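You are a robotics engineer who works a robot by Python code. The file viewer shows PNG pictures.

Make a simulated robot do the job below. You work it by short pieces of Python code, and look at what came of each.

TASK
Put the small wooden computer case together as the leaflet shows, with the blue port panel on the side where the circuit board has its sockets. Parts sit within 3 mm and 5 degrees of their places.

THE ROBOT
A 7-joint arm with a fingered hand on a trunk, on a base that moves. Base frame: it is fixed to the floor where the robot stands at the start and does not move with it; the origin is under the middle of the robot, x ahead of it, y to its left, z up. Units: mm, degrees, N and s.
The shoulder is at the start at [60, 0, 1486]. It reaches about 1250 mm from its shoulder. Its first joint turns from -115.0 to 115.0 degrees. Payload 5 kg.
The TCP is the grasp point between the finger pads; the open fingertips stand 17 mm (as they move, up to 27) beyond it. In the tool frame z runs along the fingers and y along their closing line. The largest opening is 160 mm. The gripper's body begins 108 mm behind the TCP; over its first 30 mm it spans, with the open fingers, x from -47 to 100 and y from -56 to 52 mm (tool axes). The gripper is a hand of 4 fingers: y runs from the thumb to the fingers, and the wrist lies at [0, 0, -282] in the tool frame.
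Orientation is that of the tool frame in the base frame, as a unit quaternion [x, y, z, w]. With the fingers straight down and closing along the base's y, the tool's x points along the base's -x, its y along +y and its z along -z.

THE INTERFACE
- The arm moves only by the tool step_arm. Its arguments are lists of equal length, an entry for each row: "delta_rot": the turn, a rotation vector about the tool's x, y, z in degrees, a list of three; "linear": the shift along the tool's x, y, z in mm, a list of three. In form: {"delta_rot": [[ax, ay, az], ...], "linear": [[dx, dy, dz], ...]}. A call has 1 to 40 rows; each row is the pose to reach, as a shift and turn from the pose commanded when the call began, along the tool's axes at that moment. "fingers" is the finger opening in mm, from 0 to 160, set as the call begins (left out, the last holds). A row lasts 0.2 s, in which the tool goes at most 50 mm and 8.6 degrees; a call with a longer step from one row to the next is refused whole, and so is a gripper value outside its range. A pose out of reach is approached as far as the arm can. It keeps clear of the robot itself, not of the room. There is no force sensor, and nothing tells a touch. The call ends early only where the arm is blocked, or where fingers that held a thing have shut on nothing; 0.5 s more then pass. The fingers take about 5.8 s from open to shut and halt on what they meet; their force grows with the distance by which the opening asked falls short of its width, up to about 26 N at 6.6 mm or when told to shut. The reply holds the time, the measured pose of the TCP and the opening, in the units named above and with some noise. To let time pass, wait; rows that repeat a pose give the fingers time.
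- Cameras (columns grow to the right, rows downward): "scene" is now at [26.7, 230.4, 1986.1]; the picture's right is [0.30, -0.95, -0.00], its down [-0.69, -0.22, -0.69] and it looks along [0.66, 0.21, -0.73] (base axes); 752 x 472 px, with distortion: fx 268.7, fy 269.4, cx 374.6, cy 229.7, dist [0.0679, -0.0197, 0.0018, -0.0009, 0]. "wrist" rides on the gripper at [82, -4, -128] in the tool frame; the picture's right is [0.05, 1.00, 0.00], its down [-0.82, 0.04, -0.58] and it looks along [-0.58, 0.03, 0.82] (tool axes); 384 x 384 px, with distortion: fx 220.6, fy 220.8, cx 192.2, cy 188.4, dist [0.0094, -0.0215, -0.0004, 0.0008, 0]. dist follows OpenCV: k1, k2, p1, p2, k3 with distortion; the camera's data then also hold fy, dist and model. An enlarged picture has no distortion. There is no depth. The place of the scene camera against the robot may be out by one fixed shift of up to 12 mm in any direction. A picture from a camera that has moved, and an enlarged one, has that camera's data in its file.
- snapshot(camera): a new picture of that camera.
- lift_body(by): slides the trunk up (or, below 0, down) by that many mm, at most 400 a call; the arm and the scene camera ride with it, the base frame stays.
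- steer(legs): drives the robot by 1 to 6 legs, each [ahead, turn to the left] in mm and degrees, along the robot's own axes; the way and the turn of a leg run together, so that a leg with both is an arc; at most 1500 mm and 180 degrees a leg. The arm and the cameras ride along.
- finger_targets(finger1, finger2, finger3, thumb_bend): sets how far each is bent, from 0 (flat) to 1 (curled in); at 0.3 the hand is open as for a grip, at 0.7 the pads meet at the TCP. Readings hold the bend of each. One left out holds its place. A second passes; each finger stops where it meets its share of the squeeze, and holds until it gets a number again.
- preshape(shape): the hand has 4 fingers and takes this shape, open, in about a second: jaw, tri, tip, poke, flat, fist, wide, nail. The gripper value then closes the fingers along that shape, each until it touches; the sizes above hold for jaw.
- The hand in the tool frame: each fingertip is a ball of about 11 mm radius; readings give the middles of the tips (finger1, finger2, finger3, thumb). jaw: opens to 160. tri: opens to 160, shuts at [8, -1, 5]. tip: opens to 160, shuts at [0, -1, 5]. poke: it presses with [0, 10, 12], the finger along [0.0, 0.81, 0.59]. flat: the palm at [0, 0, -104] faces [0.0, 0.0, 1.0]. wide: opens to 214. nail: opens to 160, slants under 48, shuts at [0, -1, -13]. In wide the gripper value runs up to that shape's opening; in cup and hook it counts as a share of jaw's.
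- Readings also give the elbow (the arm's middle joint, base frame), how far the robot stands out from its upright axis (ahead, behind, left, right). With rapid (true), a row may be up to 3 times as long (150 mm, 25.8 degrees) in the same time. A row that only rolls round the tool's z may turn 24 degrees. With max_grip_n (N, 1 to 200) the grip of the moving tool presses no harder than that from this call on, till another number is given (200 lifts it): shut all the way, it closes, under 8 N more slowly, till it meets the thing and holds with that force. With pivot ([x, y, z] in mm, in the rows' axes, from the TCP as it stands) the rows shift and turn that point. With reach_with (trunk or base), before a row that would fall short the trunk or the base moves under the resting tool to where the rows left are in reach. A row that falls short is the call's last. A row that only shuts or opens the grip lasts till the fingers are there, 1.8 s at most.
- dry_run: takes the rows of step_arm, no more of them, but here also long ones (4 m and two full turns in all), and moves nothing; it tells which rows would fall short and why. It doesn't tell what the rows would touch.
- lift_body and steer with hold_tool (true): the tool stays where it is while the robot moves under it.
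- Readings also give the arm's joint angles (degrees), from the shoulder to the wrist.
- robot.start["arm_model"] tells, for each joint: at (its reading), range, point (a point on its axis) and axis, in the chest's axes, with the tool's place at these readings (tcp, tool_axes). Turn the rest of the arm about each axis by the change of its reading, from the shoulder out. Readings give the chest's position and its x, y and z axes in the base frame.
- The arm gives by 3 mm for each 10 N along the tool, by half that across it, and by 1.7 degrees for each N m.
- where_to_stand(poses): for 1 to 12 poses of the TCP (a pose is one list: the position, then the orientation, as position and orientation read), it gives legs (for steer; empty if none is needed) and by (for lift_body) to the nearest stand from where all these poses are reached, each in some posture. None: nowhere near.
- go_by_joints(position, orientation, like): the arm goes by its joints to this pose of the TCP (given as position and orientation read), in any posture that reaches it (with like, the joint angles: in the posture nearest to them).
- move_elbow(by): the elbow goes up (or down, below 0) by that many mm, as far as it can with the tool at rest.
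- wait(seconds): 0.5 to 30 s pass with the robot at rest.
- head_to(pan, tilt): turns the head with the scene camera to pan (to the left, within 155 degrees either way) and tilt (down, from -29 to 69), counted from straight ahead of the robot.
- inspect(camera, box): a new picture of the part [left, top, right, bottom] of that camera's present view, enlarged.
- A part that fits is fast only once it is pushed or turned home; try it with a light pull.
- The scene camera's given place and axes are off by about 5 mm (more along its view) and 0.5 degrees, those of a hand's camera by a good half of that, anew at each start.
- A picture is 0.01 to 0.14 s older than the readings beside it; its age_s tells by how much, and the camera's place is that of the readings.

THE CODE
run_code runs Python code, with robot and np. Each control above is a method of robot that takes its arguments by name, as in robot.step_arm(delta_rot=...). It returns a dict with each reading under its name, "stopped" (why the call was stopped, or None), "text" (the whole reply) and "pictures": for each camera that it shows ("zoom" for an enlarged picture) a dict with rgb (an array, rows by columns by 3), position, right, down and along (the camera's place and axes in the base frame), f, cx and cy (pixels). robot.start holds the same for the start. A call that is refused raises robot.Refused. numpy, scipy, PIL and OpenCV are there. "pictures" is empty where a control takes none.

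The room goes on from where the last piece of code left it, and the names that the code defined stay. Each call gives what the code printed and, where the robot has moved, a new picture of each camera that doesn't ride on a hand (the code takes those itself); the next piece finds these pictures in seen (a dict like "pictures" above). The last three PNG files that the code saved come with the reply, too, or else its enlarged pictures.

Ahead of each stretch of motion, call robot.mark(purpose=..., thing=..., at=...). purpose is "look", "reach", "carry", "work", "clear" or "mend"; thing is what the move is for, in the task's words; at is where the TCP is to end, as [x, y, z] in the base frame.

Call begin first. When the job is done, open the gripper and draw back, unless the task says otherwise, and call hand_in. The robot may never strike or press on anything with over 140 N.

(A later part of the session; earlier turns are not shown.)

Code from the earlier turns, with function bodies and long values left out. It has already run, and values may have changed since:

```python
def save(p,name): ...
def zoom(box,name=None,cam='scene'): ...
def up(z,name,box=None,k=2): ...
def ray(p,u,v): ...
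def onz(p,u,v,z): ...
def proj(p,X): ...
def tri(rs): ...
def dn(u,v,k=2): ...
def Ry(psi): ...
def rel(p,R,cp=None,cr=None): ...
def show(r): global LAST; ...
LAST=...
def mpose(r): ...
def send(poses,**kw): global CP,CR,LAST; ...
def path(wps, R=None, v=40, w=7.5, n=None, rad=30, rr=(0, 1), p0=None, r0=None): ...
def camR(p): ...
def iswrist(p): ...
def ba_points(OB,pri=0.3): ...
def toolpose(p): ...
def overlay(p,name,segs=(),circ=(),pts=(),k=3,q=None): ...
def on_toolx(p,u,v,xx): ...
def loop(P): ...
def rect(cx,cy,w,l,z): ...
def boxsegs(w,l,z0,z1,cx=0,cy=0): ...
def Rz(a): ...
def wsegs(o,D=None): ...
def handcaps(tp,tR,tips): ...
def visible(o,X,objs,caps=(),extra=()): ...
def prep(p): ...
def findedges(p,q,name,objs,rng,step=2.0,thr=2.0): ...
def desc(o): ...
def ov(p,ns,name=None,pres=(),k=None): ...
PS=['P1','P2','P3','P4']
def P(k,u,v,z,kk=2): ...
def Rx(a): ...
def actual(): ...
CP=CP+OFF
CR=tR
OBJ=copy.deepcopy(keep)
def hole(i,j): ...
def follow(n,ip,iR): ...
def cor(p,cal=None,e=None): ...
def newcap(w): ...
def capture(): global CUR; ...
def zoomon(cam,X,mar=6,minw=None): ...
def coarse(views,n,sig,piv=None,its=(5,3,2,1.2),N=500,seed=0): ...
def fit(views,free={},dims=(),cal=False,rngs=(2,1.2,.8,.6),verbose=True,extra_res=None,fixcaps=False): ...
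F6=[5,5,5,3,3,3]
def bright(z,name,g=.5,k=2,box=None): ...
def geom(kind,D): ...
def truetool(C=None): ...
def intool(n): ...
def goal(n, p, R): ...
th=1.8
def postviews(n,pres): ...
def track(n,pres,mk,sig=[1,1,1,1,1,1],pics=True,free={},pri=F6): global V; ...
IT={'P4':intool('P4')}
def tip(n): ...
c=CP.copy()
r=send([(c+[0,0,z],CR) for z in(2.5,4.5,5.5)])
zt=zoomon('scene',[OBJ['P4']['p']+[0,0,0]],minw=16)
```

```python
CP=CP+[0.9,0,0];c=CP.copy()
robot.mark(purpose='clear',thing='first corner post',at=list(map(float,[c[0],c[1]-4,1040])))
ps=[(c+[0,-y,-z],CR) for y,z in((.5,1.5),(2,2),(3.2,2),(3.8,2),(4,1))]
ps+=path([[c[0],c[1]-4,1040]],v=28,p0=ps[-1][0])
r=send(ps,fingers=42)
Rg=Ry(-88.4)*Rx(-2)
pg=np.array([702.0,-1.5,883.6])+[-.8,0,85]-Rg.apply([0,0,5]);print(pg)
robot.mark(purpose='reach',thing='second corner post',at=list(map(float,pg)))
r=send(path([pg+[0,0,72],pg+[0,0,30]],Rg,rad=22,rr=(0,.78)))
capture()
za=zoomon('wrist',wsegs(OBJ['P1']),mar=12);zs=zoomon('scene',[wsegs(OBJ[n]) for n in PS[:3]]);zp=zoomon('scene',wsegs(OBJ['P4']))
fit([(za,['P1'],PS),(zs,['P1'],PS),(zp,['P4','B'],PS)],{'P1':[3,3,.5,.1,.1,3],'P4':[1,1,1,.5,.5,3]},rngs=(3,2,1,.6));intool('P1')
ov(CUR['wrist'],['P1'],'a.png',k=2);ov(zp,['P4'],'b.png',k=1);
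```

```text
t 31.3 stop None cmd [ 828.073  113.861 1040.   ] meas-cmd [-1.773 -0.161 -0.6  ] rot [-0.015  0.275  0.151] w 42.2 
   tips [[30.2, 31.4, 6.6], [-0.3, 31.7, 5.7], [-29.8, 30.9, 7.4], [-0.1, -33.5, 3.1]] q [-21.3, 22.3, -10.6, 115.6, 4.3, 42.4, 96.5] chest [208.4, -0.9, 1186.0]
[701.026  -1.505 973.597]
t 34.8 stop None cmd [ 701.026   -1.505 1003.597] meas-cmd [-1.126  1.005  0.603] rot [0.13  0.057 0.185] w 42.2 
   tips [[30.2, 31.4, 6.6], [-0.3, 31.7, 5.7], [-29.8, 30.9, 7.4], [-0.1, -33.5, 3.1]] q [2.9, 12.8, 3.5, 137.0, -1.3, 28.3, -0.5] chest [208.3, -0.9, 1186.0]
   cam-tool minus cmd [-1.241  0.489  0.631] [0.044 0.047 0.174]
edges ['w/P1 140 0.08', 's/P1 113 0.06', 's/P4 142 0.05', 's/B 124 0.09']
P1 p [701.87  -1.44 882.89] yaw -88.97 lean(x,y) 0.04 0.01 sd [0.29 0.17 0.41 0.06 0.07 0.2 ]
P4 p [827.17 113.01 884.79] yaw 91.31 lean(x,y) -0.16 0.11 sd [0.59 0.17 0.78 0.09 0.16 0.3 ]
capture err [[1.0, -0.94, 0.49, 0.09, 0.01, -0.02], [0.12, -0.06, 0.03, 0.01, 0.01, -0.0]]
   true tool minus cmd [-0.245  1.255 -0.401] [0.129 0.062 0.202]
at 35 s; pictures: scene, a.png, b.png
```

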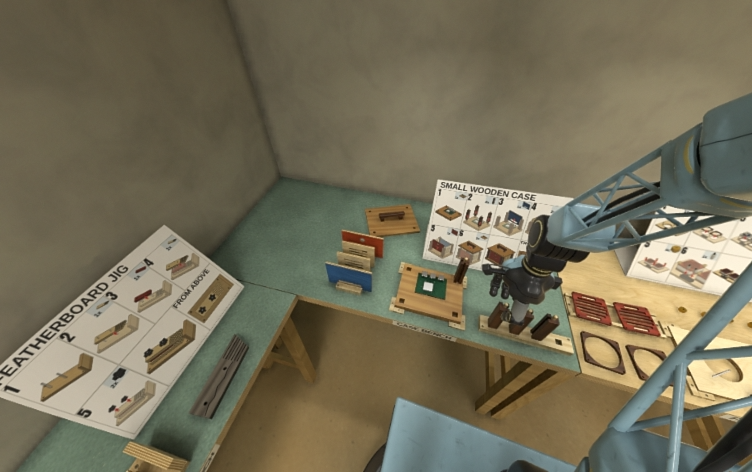

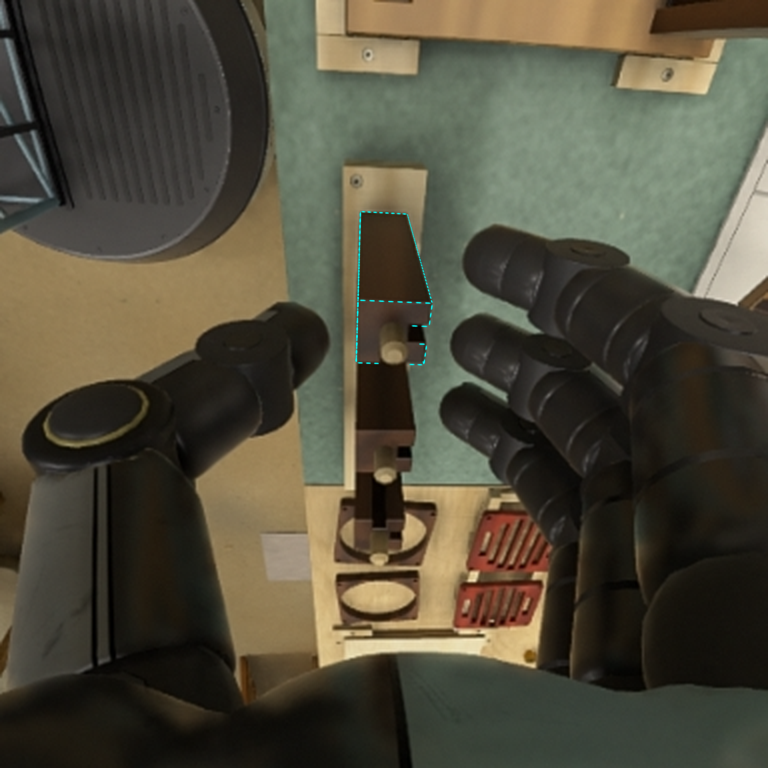

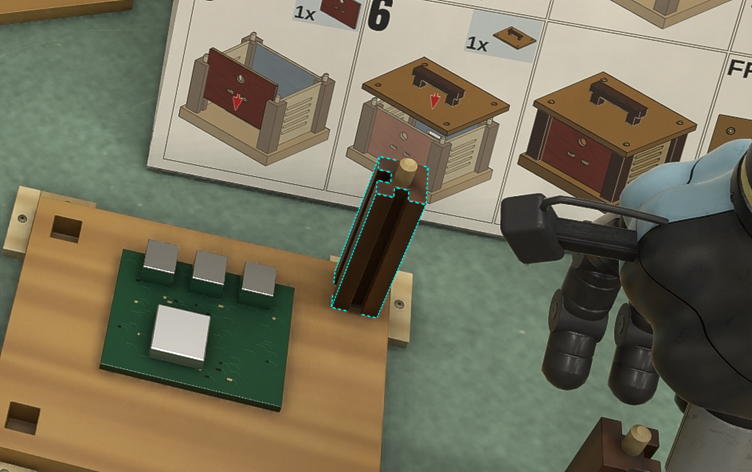

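```python
OBJ['P4']['p']=np.array([827.7,113.0,883.9])
r=send(path([pg+[0,-.7,0]],v=20),fingers=33)
r=send([(CP,CR)],fingers=0,max_grip_n=10)
capture()
za=zoomon('wrist',wsegs(OBJ['P1']),mar=12);zs=zoomon('scene',wsegs(OBJ['P1']));zb=zoomon('wrist',wsegs(OBJ['B'])[0])
V=[(za,['P1'],PS),(zs,['P1'],PS),(zb,['B'],PS)]
coarse(V,'P1',[1,1,.5,1,1,1]);fit(V,{'P1':F6});IT['P1']=intool('P1');print(IT['P1'][0])
ov(za,['P1'],'a.png',k=2);
```

```text
t 36.0 stop None cmd [701.026  -2.205 973.597] meas-cmd [-0.926  0.105  0.403] rot [0.13  0.057 0.185] w 33.0 
   tips [[30.1, 27.6, 7.0], [0.4, 27.2, 6.3], [-29.7, 27.5, 6.4], [-0.1, -29.2, 4.4]] q [2.7, 16.5, 3.1, 137.8, -1.9, 23.8, -0.1] chest [208.4, -1.1, 1186.0]
t 37.9 stop None cmd [701.026  -2.205 973.597] meas-cmd [-0.826  0.305  0.103] rot [ 0.053 -0.025  0.022] w 13.1 
   tips [[29.9, 8.4, 6.1], [0.4, 21.3, 6.5], [-29.9, 8.2, 6.3], [-0.1, -23.0, 3.9]] q [2.7, 16.5, 3.1, 137.8, -1.9, 23.7, -0.1] chest [208.4, -1.0, 1186.0]
   cam-tool minus cmd [-0.113 -0.226 -0.421] [ 0.093 -0.047  0.048]
edges ['w/P1 104 0.07', 's/P1 97 0.14', 'w/B 43 0.17']
P1 p [701.32  -1.18 883.79] yaw -89.49 lean(x,y) -0.01 -0.17 sd [0.28 0.22 0.57 0.09 0.09 0.22]
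capture err [[-0.13, -0.61, -0.68, 0.05, -0.06, -0.05], [0.03, 0.01, -0.01, 0.0, 0.0, -0.0]]
   true tool minus cmd [-0.505  0.747 -0.302] [0.136 0.038 0.052]
[ 0.036 -2.262 89.482]
at 38 s; pictures: scene, a.png
```

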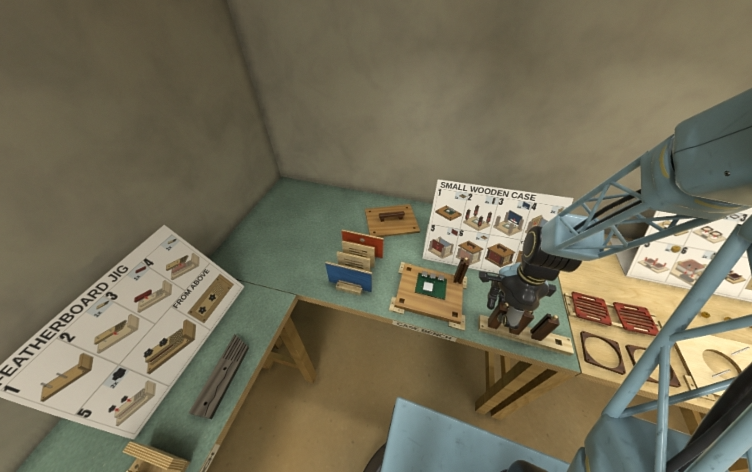

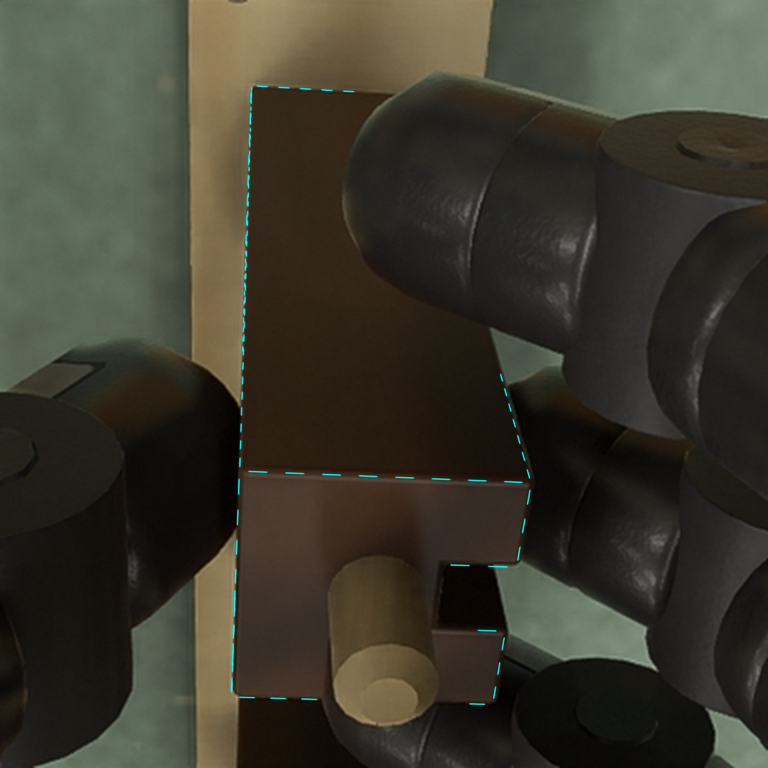

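```python
OBJ['P1']['kind']='postT';h=hole(1,1)
robot.mark(purpose='carry',thing='second corner post',at=list(map(float,h+[0,0,90])))
gp,gR=goal('P1',h+[0,0,20.5],Rz(th+180));c=CP.copy()
ps=[(c+[0,0,z],CR) for z in(3,10,20)]
ps+=path([c+[0,0,66],[735,180,1040],gp+[0,0,36],gp],gR,rad=35,rr=(.12,.88),p0=ps[-1][0]);print(len(ps))
r=send(ps)
track('P1',PS,postviews,sig=[1.5,1.5,1.5,1.5,1.5,1]);print(tip('P1')-h)
```

```text
19
t 42.2 stop None cmd [821.277 283.436 993.631] meas-cmd [-1.977 -0.636 -0.831] rot [-0.073 -0.232  0.094] w 11.3 
   tips [[30.0, 3.7, 5.3], [0.4, 21.3, 6.5], [-30.6, 3.8, 3.6], [-0.5, -22.4, 4.3]] q [-32.4, 30.4, -5.0, 108.6, 1.0, 41.9, 113.9] chest [209.3, -0.5, 1185.4]
   cam-tool minus cmd [-1.295 -1.361 -0.689] [-0.209 -0.099  0.144]
edges ['w/P1 99 0.10', 'w/B 39 0.13', 's/P1 134 0.12', 's/B 67 0.09', 'w/P1 99 0.10', 'w/B 63 0.10', 's/P1 71 0.11', 's/B 173 0.11', 'w/P1 45 0.06', 'w/B 20 0.24']
P1 p [821.13 282.68 903.54] yaw -178.25 lean(x,y) -0.01 -0.47 sd [0.12 0.07 0.19 0.06 0.09 0.16]
capture err [[-0.85, -0.69, -0.88, 0.1, -0.09, -0.05], [0.04, -0.09, 0.15, 0.01, 0.0, -0.0]]
   true tool minus cmd [-0.123 -0.145 -0.555] [-0.099 -0.188  0.138]
   in tool [-0.08  -2.658 89.498]
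[-0.908 -0.368  4.221]
at 42 s; pictures: scene, a.png, b.png
```

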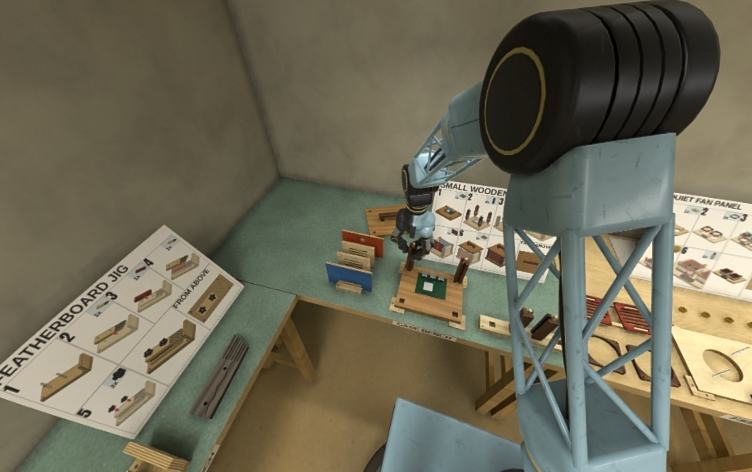

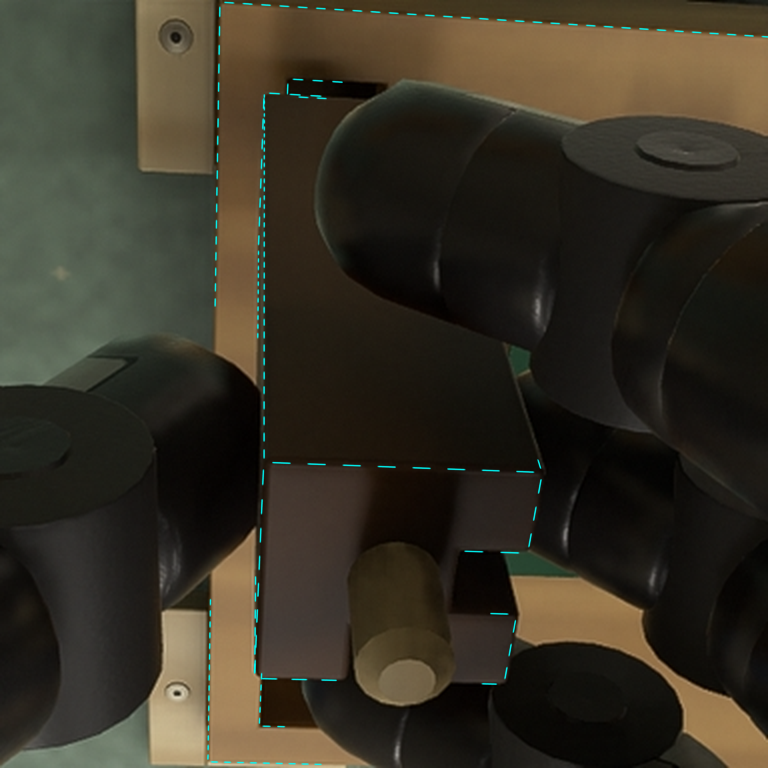

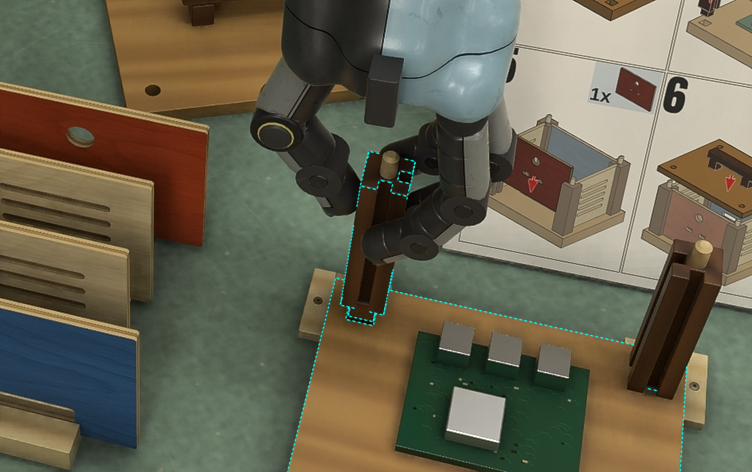

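```python
c=CP.copy()
r=send([(c+[.7,.2,-z],CR) for z in(1.5,4,6.5,9)])
track('P1',PS,postviews,sig=[1,1,2,1,1,1],pics=False);print(tip('P1')-h)
```

```text
t 43.4 stop None cmd [821.977 283.636 984.631] meas-cmd [-0.077 -0.936 -2.031] rot [ 0.044 -0.229  0.091] w 11.4 
   tips [[30.3, 2.9, 5.7], [0.4, 21.3, 6.5], [-30.6, 3.8, 3.6], [-0.5, -22.4, 4.3]] q [-32.4, 31.2, -5.0, 108.8, 1.1, 40.9, 113.9] chest [209.5, -0.5, 1185.4]
   cam-tool minus cmd [-1.24  -1.047  0.116] [-0.057 -0.212  0.161]
edges ['w/P1 100 0.11', 'w/B 32 0.10', 's/P1 125 0.13', 's/B 64 0.09', 'w/P1 99 0.12', 'w/B 62 0.14', 's/P1 65 0.16', 's/B 169 0.11', 'w/P1 49 0.07', 'w/B 13 0.15']
P1 p [824.89 283.64 894.5 ] yaw -178.28 lean(x,y) -1.51 -0.82 sd [0.16 0.08 0.21 0.06 0.1  0.16]
capture err [[-1.0, -1.52, 0.83, 0.04, -0.06, -0.07], [0.09, -0.07, 0.14, 0.01, 0.01, -0.0]]
   true tool minus cmd [-0.506  0.151 -1.545] [ 0.039 -0.244  0.182]
   in tool [ 3.281 -2.69  88.553]
[ 3.268  0.685 -4.815]
at 43 s; pictures: scene, 230_zoom.png, 231_zoom.png, 232_zoom.png
```

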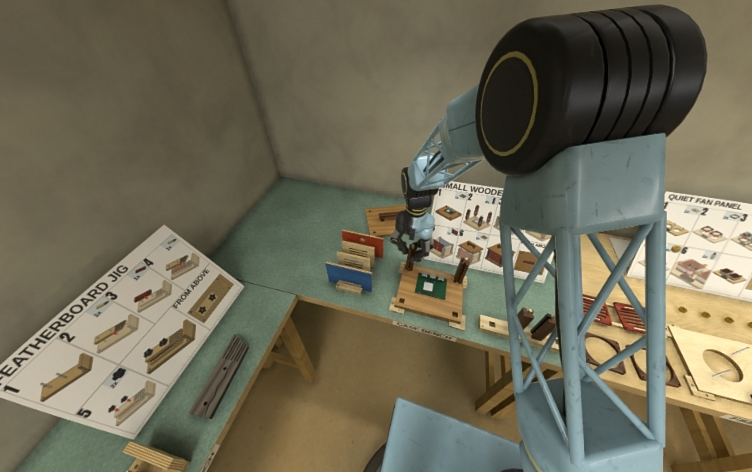

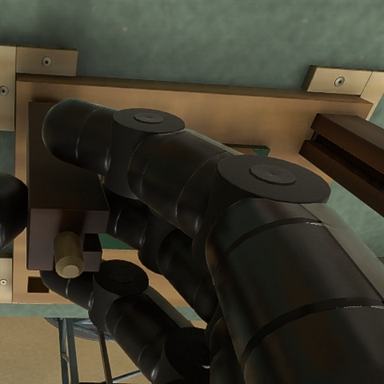

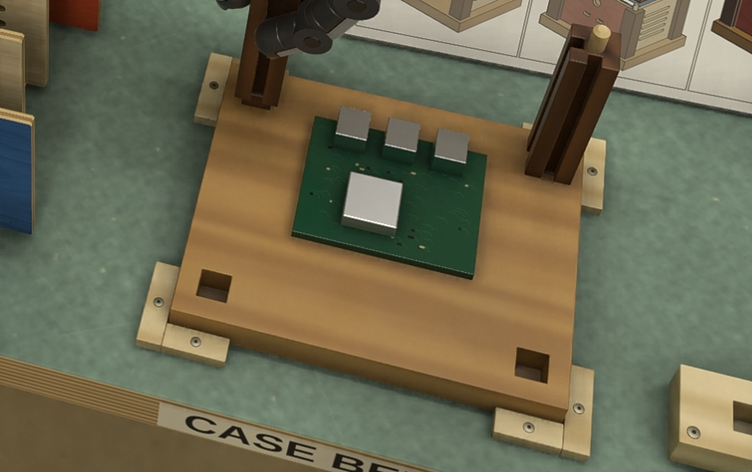

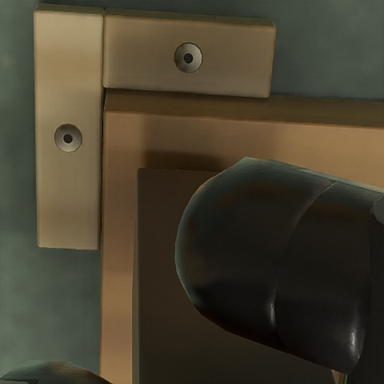

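```python
ov(V[0][0],['P1','B'],'a.png',k=2)
OBJ['P1']['p']=h+[0,0,10.3];OBJ['P1']['R']=Rz(th+180)
fit(V,{'P1':F6},rngs=(1,.6));IT['P1']=intool('P1');print(IT['P1'][0],tip('P1')-h)
ov(V[0][0],['P1','B'],'b.png',k=2)
zt=zoomon('scene',[OBJ['P1']['p']+[0,0,0]],minw=16);bright(zt,'c.png',k=1)
```

```text
edges ['w/P1 96 0.09', 'w/B 32 0.08', 's/P1 133 0.13', 's/B 62 0.08', 'w/P1 97 0.13', 'w/B 62 0.15', 's/P1 69 0.14', 's/B 167 0.11', 'w/P1 43 0.05', 'w/B 13 0.11']
P1 p [822.03 283.45 894.83] yaw -178.32 lean(x,y) -0.20 -0.73 sd [0.13 0.08 0.2  0.06 0.1  0.16]
capture err [[-1.05, -0.87, -0.19, 0.11, -0.04, -0.02], [0.09, -0.07, 0.14, 0.0, 0.01, -0.0]]
   true tool minus cmd [-0.293  0.187 -0.437] [-0.005 -0.322  0.159]
[ 0.086 -2.729 89.324] [ 0.045  0.471 -4.489]
at 43 s; pictures: a.png, b.png, c.png
```

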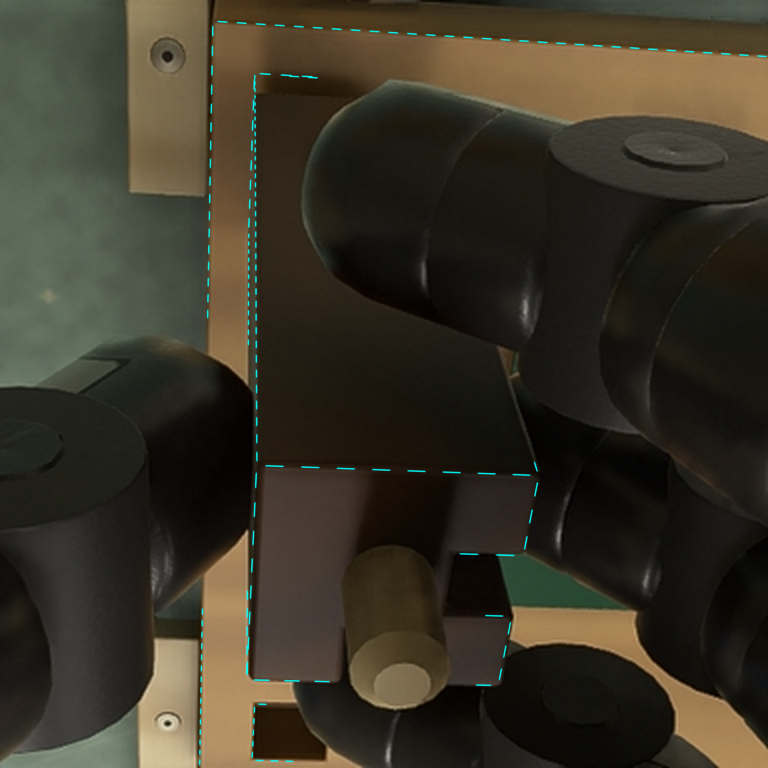

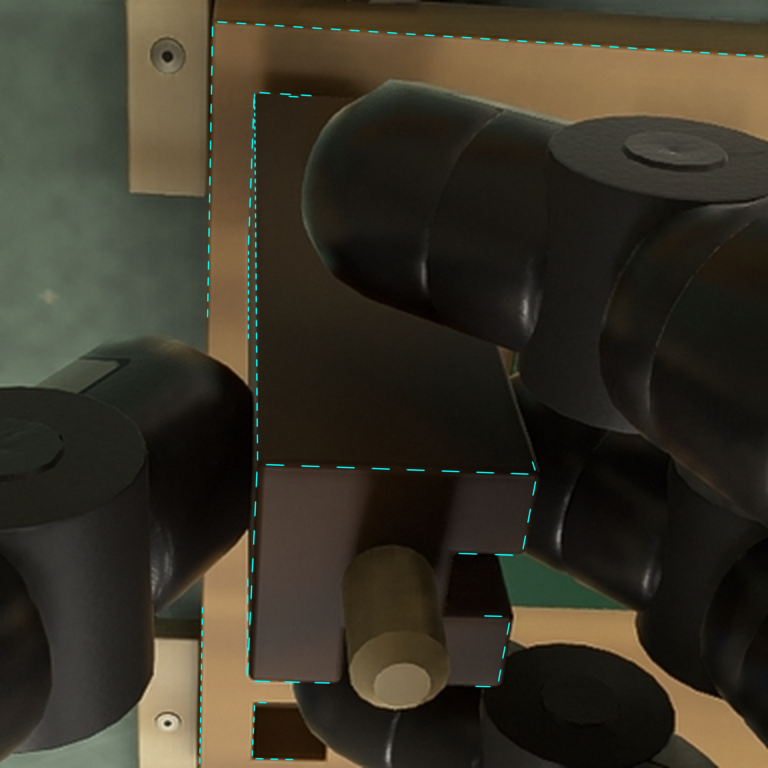

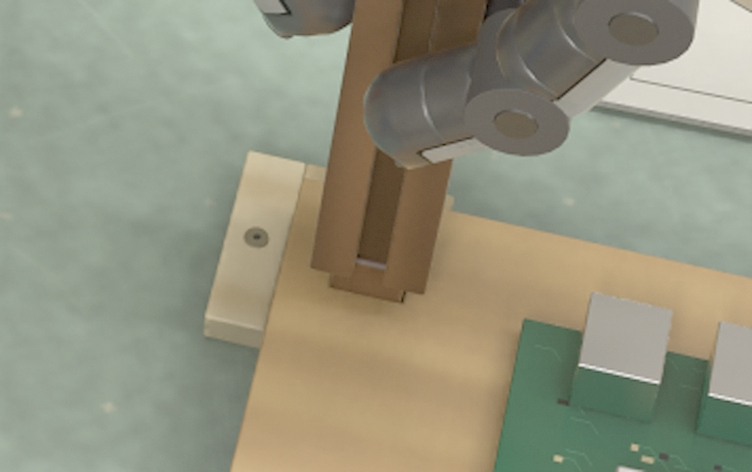

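```python
def track(n,pres,mk,sig=None,pics=True,free={},pri=F6,rngs=(1.5,1,.6)):
    global V
    ip,iR=IT[n];capture()
    OBJ[n]['p']=(CUR['tp']+CP)/2+CUR['tR'].apply(ip);OBJ[n]['R']=CUR['tR']*iR
    V=mk(n,pres)
    st=[(p,[m for m in ns if m!=n],list(pr)+[n]) for p,ns,pr in V]
    fit(st,{},rngs=(3,1.5,.8),verbose=False)
    tp,tR=truetool();OBJ[n]['p']=tp+tR.apply(ip);OBJ[n]['R']=tR*iR
    if sig is not None: coarse(V,n,sig)
    fit(V,{n:pri,**free},rngs=rngs)
    IT[n]=intool(n);print('   in tool',IT[n][0],'was',ip)
    ov(V[0][0],V[0][1],'a.png',pres,k=2 if pics else 1)
    if pics: ov(V[1][0],V[1][1],'b.png',pres,k=2 if pics==2 else 1)
c=CP.copy()
robot.mark(purpose='work',thing='second corner post',at=list(map(float,c+[0,.7,-11])))
r=send([(c+[.2,y,-z],CR) for y,z in((.3,3),(.6,8),(.7,12),(.7,14.5),(.7,15.5))])
OBJ['P1']['kind']='post';IT['P1']=(IT['P1'][0]-[0,0,2.5],IT['P1'][1])
track('P1',PS,postviews,pics=False);print(OBJ['P1']['p']-h)
```

```text
t 44.6 stop None cmd [822.177 284.336 969.131] meas-cmd [ 0.323 -0.436  2.169] rot [ 0.045 -0.342  0.211] w 11.5 
   tips [[30.3, 2.9, 5.7], [0.4, 21.7, 6.4], [-30.6, 3.8, 3.6], [-0.5, -21.4, 4.0]] q [-32.4, 32.3, -5.0, 108.9, 1.3, 39.6, 113.8] chest [208.9, -0.8, 1185.5]
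   cam-tool minus cmd [-1.562 -0.276  3.196] [-0.078 -0.3    0.078]
edges ['w/P1 95 0.12', 'w/B 26 0.11', 's/P1 110 0.12', 's/B 56 0.06', 'w/P1 95 0.15', 'w/B 67 0.17', 's/P1 47 0.04', 's/B 159 0.07', 'w/P1 41 0.04', 'w/B 11 0.19']
P1 p [822.15 283.37 883.85] yaw -178.33 lean(x,y) -0.06 -0.37 sd [0.15 0.08 0.19 0.06 0.1  0.17]
capture err [[-0.18, -1.19, -0.6, 0.14, -0.02, -0.12], [0.04, -0.03, 0.02, 0.0, 0.01, 0.0]]
   true tool minus cmd [0.036 0.128 2.786] [ 0.022 -0.43   0.165]
   in tool [-0.522 -1.958 88.047] was [ 0.086 -2.729 86.824]
[0.113 0.192 0.533]
at 45 s; pictures: scene, a.png
```

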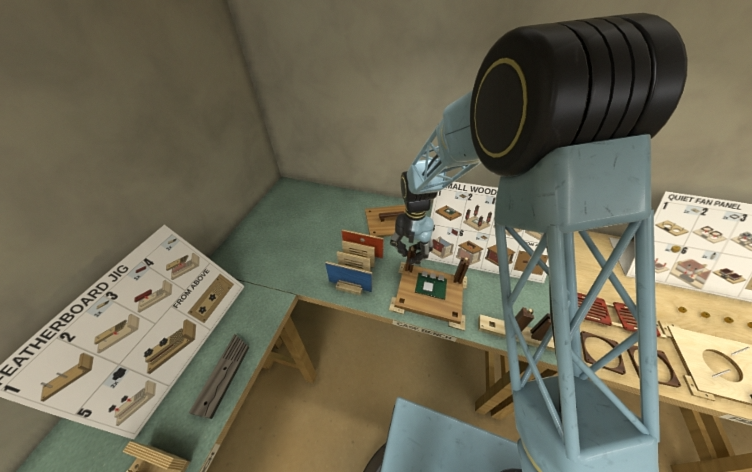

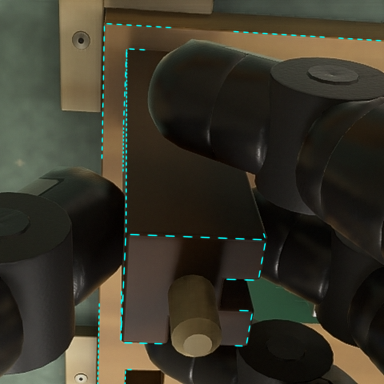

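```python
def release(thing,ztop,opening=38,unload=2.5,nw=5):
    c=CP.copy();robot.mark(purpose='clear',thing=thing,at=[float(c[0]),float(c[1]),float(ztop)])
    ps=[(c+[0,0,unload*min(1,(i+1)/2)+(1.5 if i==nw-1 else 0)],CR) for i in range(nw)]
    ps+=path([[c[0],c[1],ztop]],v=28,p0=ps[-1][0])
    return send(ps,fingers=opening)
def grasp_post(n,thing,xy):
    Rg=Ry(-88.4)*Rx(-2)
    pg=np.array([*xy,883.6])+[-.8,0,85]-Rg.apply([0,0,5])
    robot.mark(purpose='reach',thing=thing,at=list(map(float,pg)))
    r=send(path([pg+[0,0,72],pg+[0,0,20]],Rg,rad=22,rr=(0,.78))[:-1]+[(pg+[0,0,z],Rg) for z in (18,6,0)])
    capture()
    za=zoomon('wrist',wsegs(OBJ[n]),mar=12);zs=zoomon('scene',wsegs(OBJ[n]))
    fit([(za,[n],PS),(zs,[n],PS)],{n:[.4,.4,.5,.1,.1,3]},rngs=(3,2,1,.6));IT[n]=intool(n);print('post axis at pinch level',IT[n][0]+IT[n][1].apply([0,0,85]))
    ov(za,[n],'a.png',k=1)
release('second corner post',1040)
grasp_post('P2','third corner post',(703.7,-62.0))
```

```text
t 46.9 stop None cmd [ 822.177  284.336 1040.   ] meas-cmd [-0.577 -1.636 -1.1  ] rot [-0.081  0.113  0.203] w 37.8 
   tips [[30.3, 28.8, 7.4], [-0.2, 30.2, 6.4], [-29.9, 29.0, 6.4], [-0.3, -31.5, 4.2]] q [-32.8, 27.1, -5.7, 107.0, 1.1, 47.2, 113.6] chest [209.4, -0.5, 1185.4]
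t 51.0 stop None cmd [702.726 -62.005 973.597] meas-cmd [-0.226 -1.095 -1.097] rot [-0.19   0.377 -0.307] w 37.8 
   tips [[30.3, 28.8, 7.4], [-0.2, 30.2, 6.4], [-29.9, 29.0, 6.4], [-0.3, -31.5, 4.2]] q [10.7, 17.1, 3.1, 136.9, -1.8, 24.3, -8.0] chest [209.3, -0.8, 1185.4]
   cam-tool minus cmd [-1.043 -1.784 -1.656] [-0.055  0.217 -0.122]
edges ['w/P2 140 0.11', 's/P2 115 0.09']
P2 p [703.74 -61.49 882.94] yaw -89.17 lean(x,y) -0.02 -0.01 sd [0.28 0.26 0.37 0.06 0.07 0.22]
capture err [[0.86, -0.57, 0.41, 0.05, 0.04, -0.02], [0.05, 0.0, -0.02, -0.0, 0.01, -0.0]]
   true tool minus cmd [-0.097 -1.379 -2.354] [-0.009  0.206 -0.079]
post axis at pinch level [1.852 1.031 3.333]
at 51 s; pictures: scene, a.png
```

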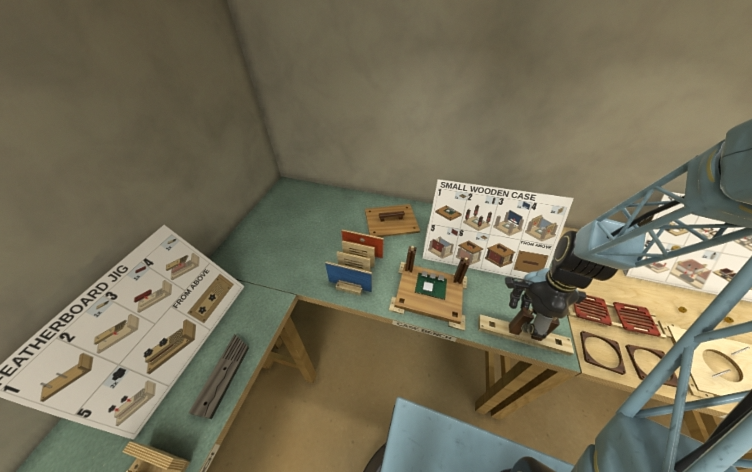

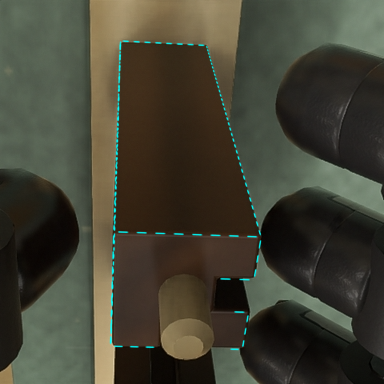

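```python
def close_post(n,d):
    t=CP+d
    send([(t,CR)]*8,fingers=0,max_grip_n=10)
    capture()
    za=zoomon('wrist',wsegs(OBJ[n]),mar=12);zs=zoomon('scene',wsegs(OBJ[n]))
    fit([(za,[n],PS),(zs,[n],PS)],{n:[.5,.5,.5,2,2,3]},rngs=(3,2,1,.6));IT[n]=intool(n);print(IT[n][0])
    ov(za,[n],'c.png',k=1)
close_post('P2',[0,1,0])
if 8<LAST['gripper_width']<24 and OBJ['P2']['R'].apply([0,0,1])[2]>np.cos(np.radians(1.5)):
    OBJ['P2']['kind']='postT';h=hole(-1,1)
    robot.mark(purpose='carry',thing='third corner post',at=list(map(float,h+[0,0,90])))
    gp,gR=goal('P2',h+[0,0,20.5],Rz(th-90));c=CP.copy()
    ps=[(c+[0,0,z],CR) for z in(3,10,20)]
    ps+=path([c+[0,0,52],gp+[0,0,30],gp],gR,rad=35,rr=(.12,.88),p0=ps[-1][0]);print(len(ps))
    r=send(ps)
    track('P2',PS,postviews);print(tip('P2')-h)
```

```text
t 54.5 stop None cmd [702.726 -61.005 973.597] meas-cmd [-1.626 -1.595 -1.197] rot [-0.108  0.135 -0.143] w 9.6 
   tips [[30.7, 0.4, 4.5], [-0.3, 22.6, 6.6], [-30.5, 3.9, 3.4], [0.3, -20.4, 3.0]] q [10.6, 17.1, 3.1, 137.0, -1.8, 24.2, -7.9] chest [209.3, -0.8, 1185.4]
   cam-tool minus cmd [-1.664 -2.812 -0.376] [-0.105  0.169 -0.212]
edges ['w/P2 55 0.21', 's/P2 91 0.10']
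P2 p [703.77 -61.49 883.43] yaw -91.19 lean(x,y) 0.59 0.02 sd [0.32 0.3  0.41 0.1  0.13 0.3 ]
capture err [[1.1, -1.99, 0.01, 0.1, 0.0, -0.02], [0.08, 0.07, -0.06, -0.01, 0.01, 0.0]]
   true tool minus cmd [-0.656 -0.9   -1.642] [-0.011  0.183 -0.192]
[ 0.385 -1.094 88.537]
15
t 57.9 stop None cmd [690.116 279.291 993.971] meas-cmd [-2.216 -0.491  0.329] rot [-0.114  0.15  -0.131] w 9.2 
   tips [[30.7, 0.4, 4.5], [-0.3, 22.6, 6.6], [-30.2, 3.2, 3.6], [0.3, -20.4, 3.0]] q [-23.1, 20.2, 13.2, 127.6, -11.2, 31.0, 40.1] chest [209.0, -1.4, 1185.6]
   cam-tool minus cmd [-2.81  -1.937  0.202] [-0.019  0.118 -0.084]
edges ['w/P2 54 0.11', 'w/B 26 0.04', 's/P2 39 0.12', 's/B 110 0.08', 'w/P2 54 0.12', 'w/B 86 0.07', 's/P2 39 0.08', 's/B 110 0.08', 'w/P2 6 0.05', 'w/B 15 0.05']
P2 p [691.12 280.3  905.86] yaw -87.20 lean(x,y) 0.01 0.05 sd [0.17 0.14 0.33 0.16 0.14 0.29]
capture err [[0.96, -1.49, -1.68, 0.11, 0.07, -0.02], [0.07, -0.05, 0.07, 0.01, 0.01, -0.0]]
   true tool minus cmd [-2.02   0.621  0.596] [ 0.092  0.092 -0.02 ]
   in tool [-0.019 -0.829 88.759] was [ 0.385 -1.094 88.537]
[-0.987  1.336  6.539]
at 58 s; pictures: scene, c.png, a.png, b.png
```

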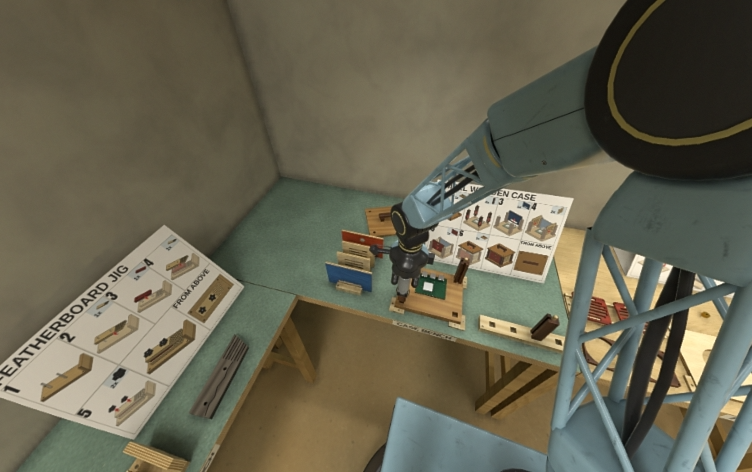

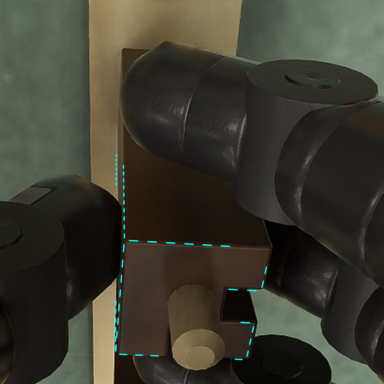

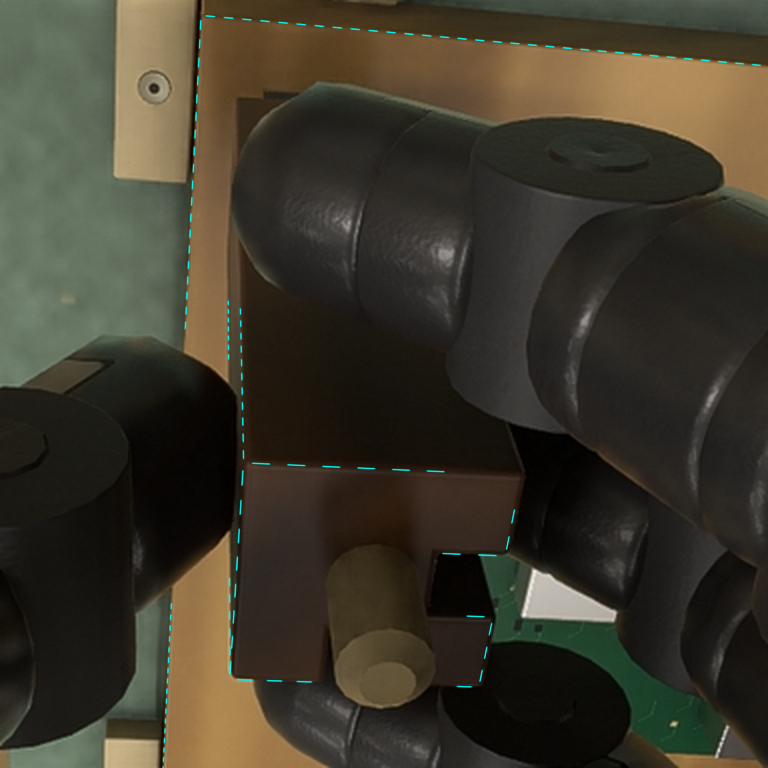

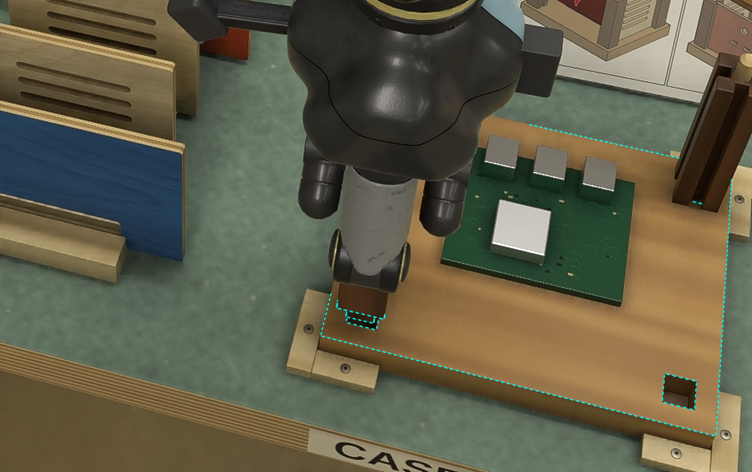

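```python
def handcaps(tp,tR,tips):
    C=[]
    for i,t in enumerate(tips):
        t=np.array(t);s=1 if i<3 else -1
        a=t+([0,20,-22] if i<3 else [0,-11,-26]);b=np.array([t[0],s*((42 if i<3 else 46)+abs(t[1])*.48),-59]);c=np.array([t[0],s*40,-115])
        r=11.7 if i<3 else 14
        C+=[(t,a,r),(a,b,r+6),(b,c,r+8)]
    C+=[(np.array([0,-20,-145.]),np.array([0,20,-145.]),55),(np.array([0,0,-160.]),np.array([0,0,-300.]),60)]
    return [(tp+tR.apply(a),tp+tR.apply(b),r) for a,b,r in C]
def postviews(n,pres):
    za=zoomon('wrist',wsegs(OBJ[n]),mar=14);zs=zoomon('scene',wsegs(OBJ[n]));zb=zoomon('wrist',wsegs(OBJ['B']));zc=zoomon('scene',wsegs(OBJ['B']))
    zd=zoomon('wrist',[OBJ[n]['p']+[0,0,-25]],minw=6);zt=zoomon('scene',[OBJ[n]['p']+[0,0,-8]],minw=12)
    return [(z,[n,'B'],pres) for z in (za,zt,zs,zb,zc,zd)]
track('P2',PS,postviews,pics=2);print(tip('P2')-h);ov(V[5][0],V[5][1],'c.png',k=2);
```

```text
cam-tool minus cmd [-2.81  -1.937  0.202] [-0.019  0.118 -0.084]
edges ['w/P2 70 0.09', 'w/B 25 0.03', 's/P2 47 0.13', 's/B 33 0.10', 's/P2 47 0.11', 's/B 111 0.08', 'w/P2 70 0.10', 'w/B 85 0.07', 's/P2 47 0.10', 's/B 111 0.09', 'w/P2 17 0.06', 'w/B 16 0.09']
P2 p [691.17 280.22 905.83] yaw -87.34 lean(x,y) 0.00 0.07 sd [0.11 0.09 0.24 0.13 0.11 0.2 ]
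capture err [[0.98, -1.45, -1.68, 0.11, 0.06, -0.03], [0.08, -0.06, 0.11, 0.01, 0.01, 0.0]]
   true tool minus cmd [-2.003  0.603  0.611] [ 0.097  0.097 -0.021]
   in tool [-0.093 -0.794 88.806] was [-0.019 -0.829 88.759]
[-0.935  1.251  6.508]
at 58 s; pictures: a.png, b.png, c.png
```

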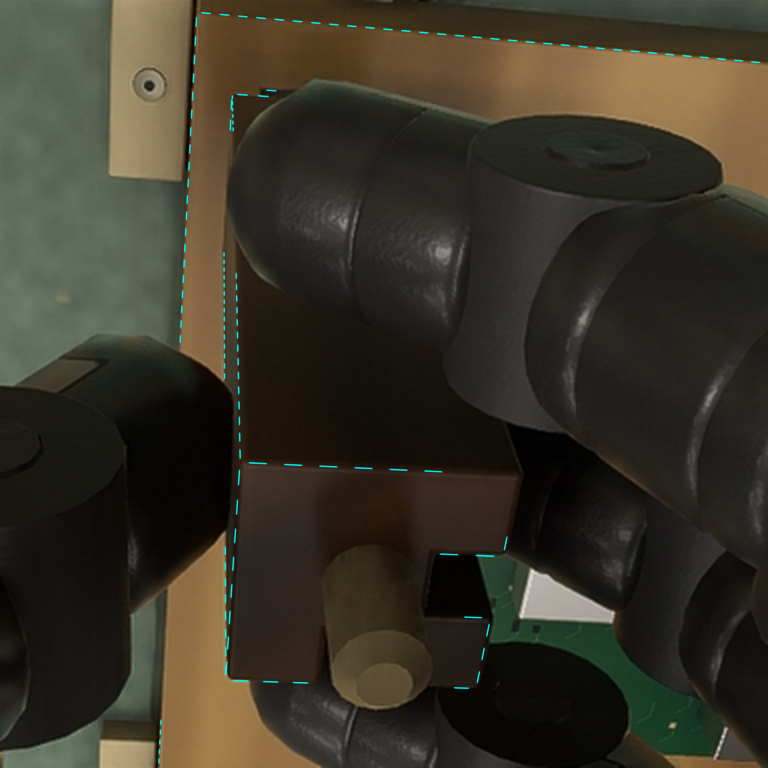

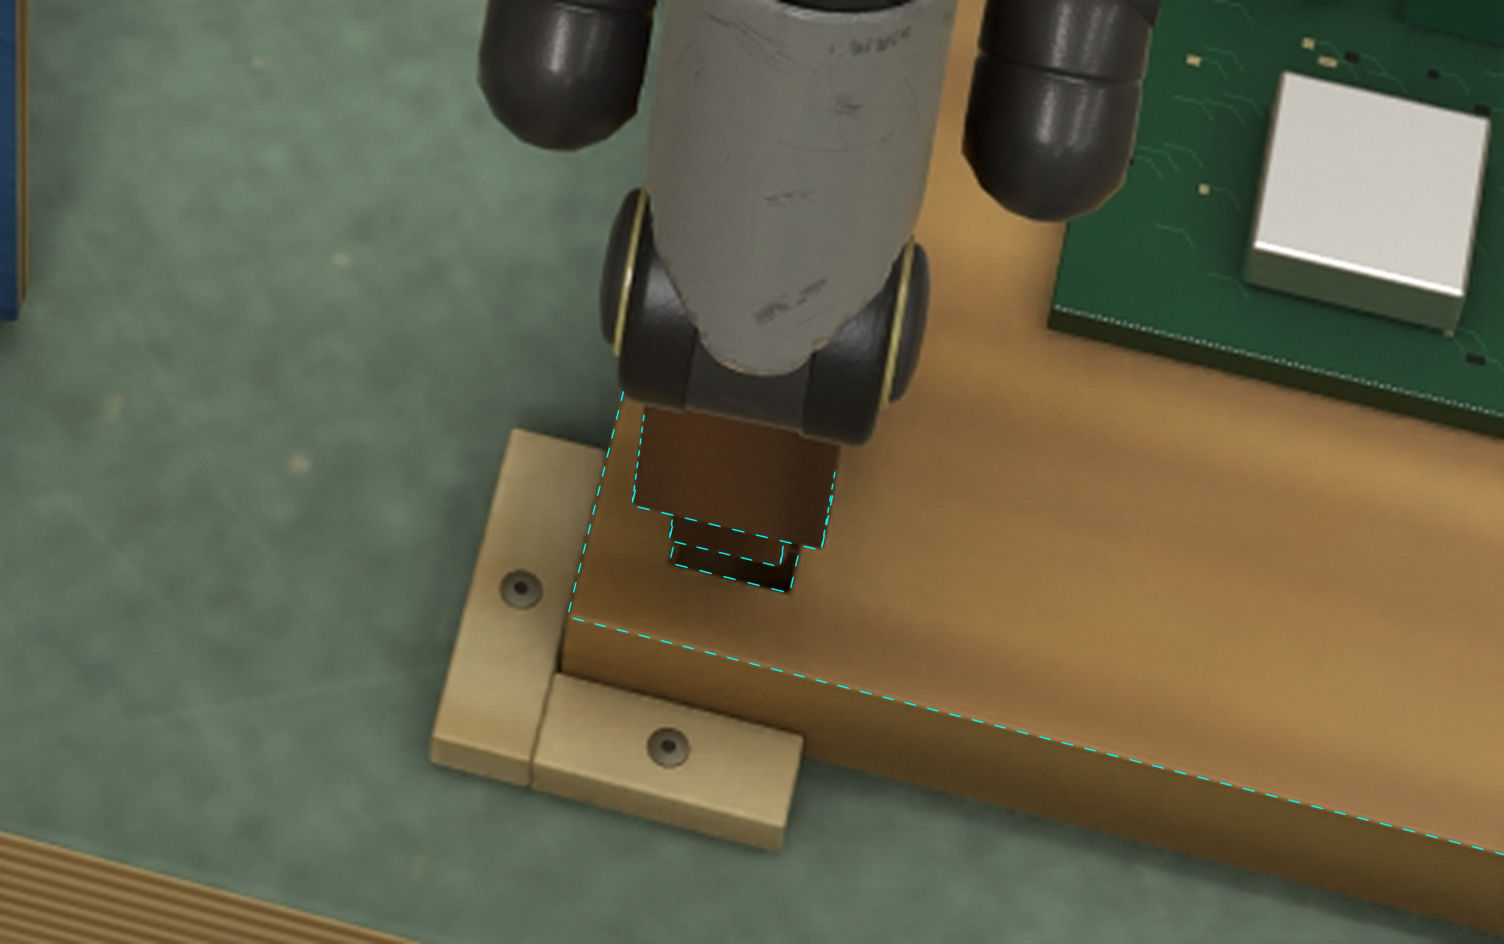

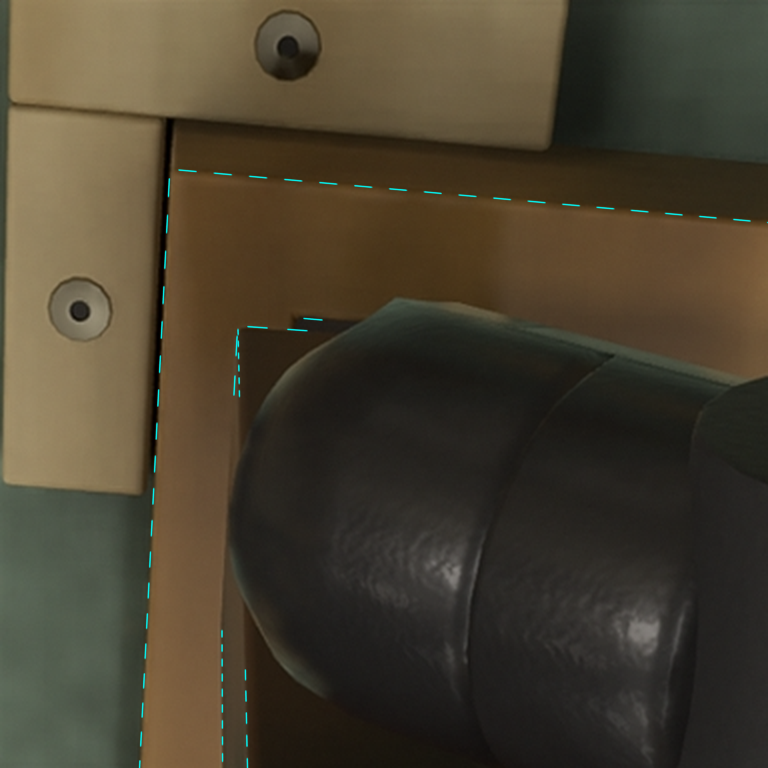

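```python
def enter(n,h,yaw,k=.88):
    e=tip(n)-h;c=CP.copy();xx=OBJ[n]['R'].apply([1,0,0]);dy=(yaw-np.degrees(np.arctan2(xx[1],xx[0]))+180)%360-180
    R=Rz(dy)*CR;d=-k*e*[1,1,0]
    send([(c+d+[0,0,-z],R) for z in(max(.5,e[2]-3.5),e[2]-.8,e[2]+2,e[2]+4.5)])
    track(n,PS,postviews);print('tip',tip(n)-h)
enter('P2',h,th-90)
```

```text
t 59.2 stop None cmd [690.939 278.19  982.963] meas-cmd [-1.239 -1.89   0.737] rot [-0.015  0.073  0.081] w 9.2 
   tips [[30.7, 0.4, 4.5], [-0.3, 22.6, 6.6], [-30.2, 3.2, 3.6], [0.3, -20.4, 3.0]] q [-23.5, 21.3, 12.5, 127.9, -11.7, 29.6, 41.1] chest [208.9, -1.5, 1185.5]
   cam-tool minus cmd [-1.34  -2.087  0.425] [ 0.055  0.048 -0.048]
edges ['w/P2 81 0.09', 'w/B 21 0.05', 's/P2 44 0.16', 's/B 29 0.07', 's/P2 45 0.21', 's/B 106 0.09', 'w/P2 81 0.06', 'w/B 83 0.07', 's/P2 44 0.16', 's/B 106 0.09', 'w/P2 28 0.03', 'w/B 13 0.04']
P2 p [692.37 278.84 894.68] yaw -88.17 lean(x,y) 0.10 -0.27 sd [0.1  0.09 0.24 0.13 0.11 0.18]
capture err [[-0.05, -1.34, -0.87, 0.11, 0.03, -0.12], [0.04, -0.1, 0.08, 0.01, 0.0, -0.0]]
   true tool minus cmd [-1.52  -0.258  0.21 ] [0.153 0.101 0.073]
   in tool [ 0.45  -0.853 88.542] was [-0.093 -0.794 88.806]
tip [ 0.235 -0.037 -4.638]
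at 59 s; pictures: scene, a.png, b.png
```

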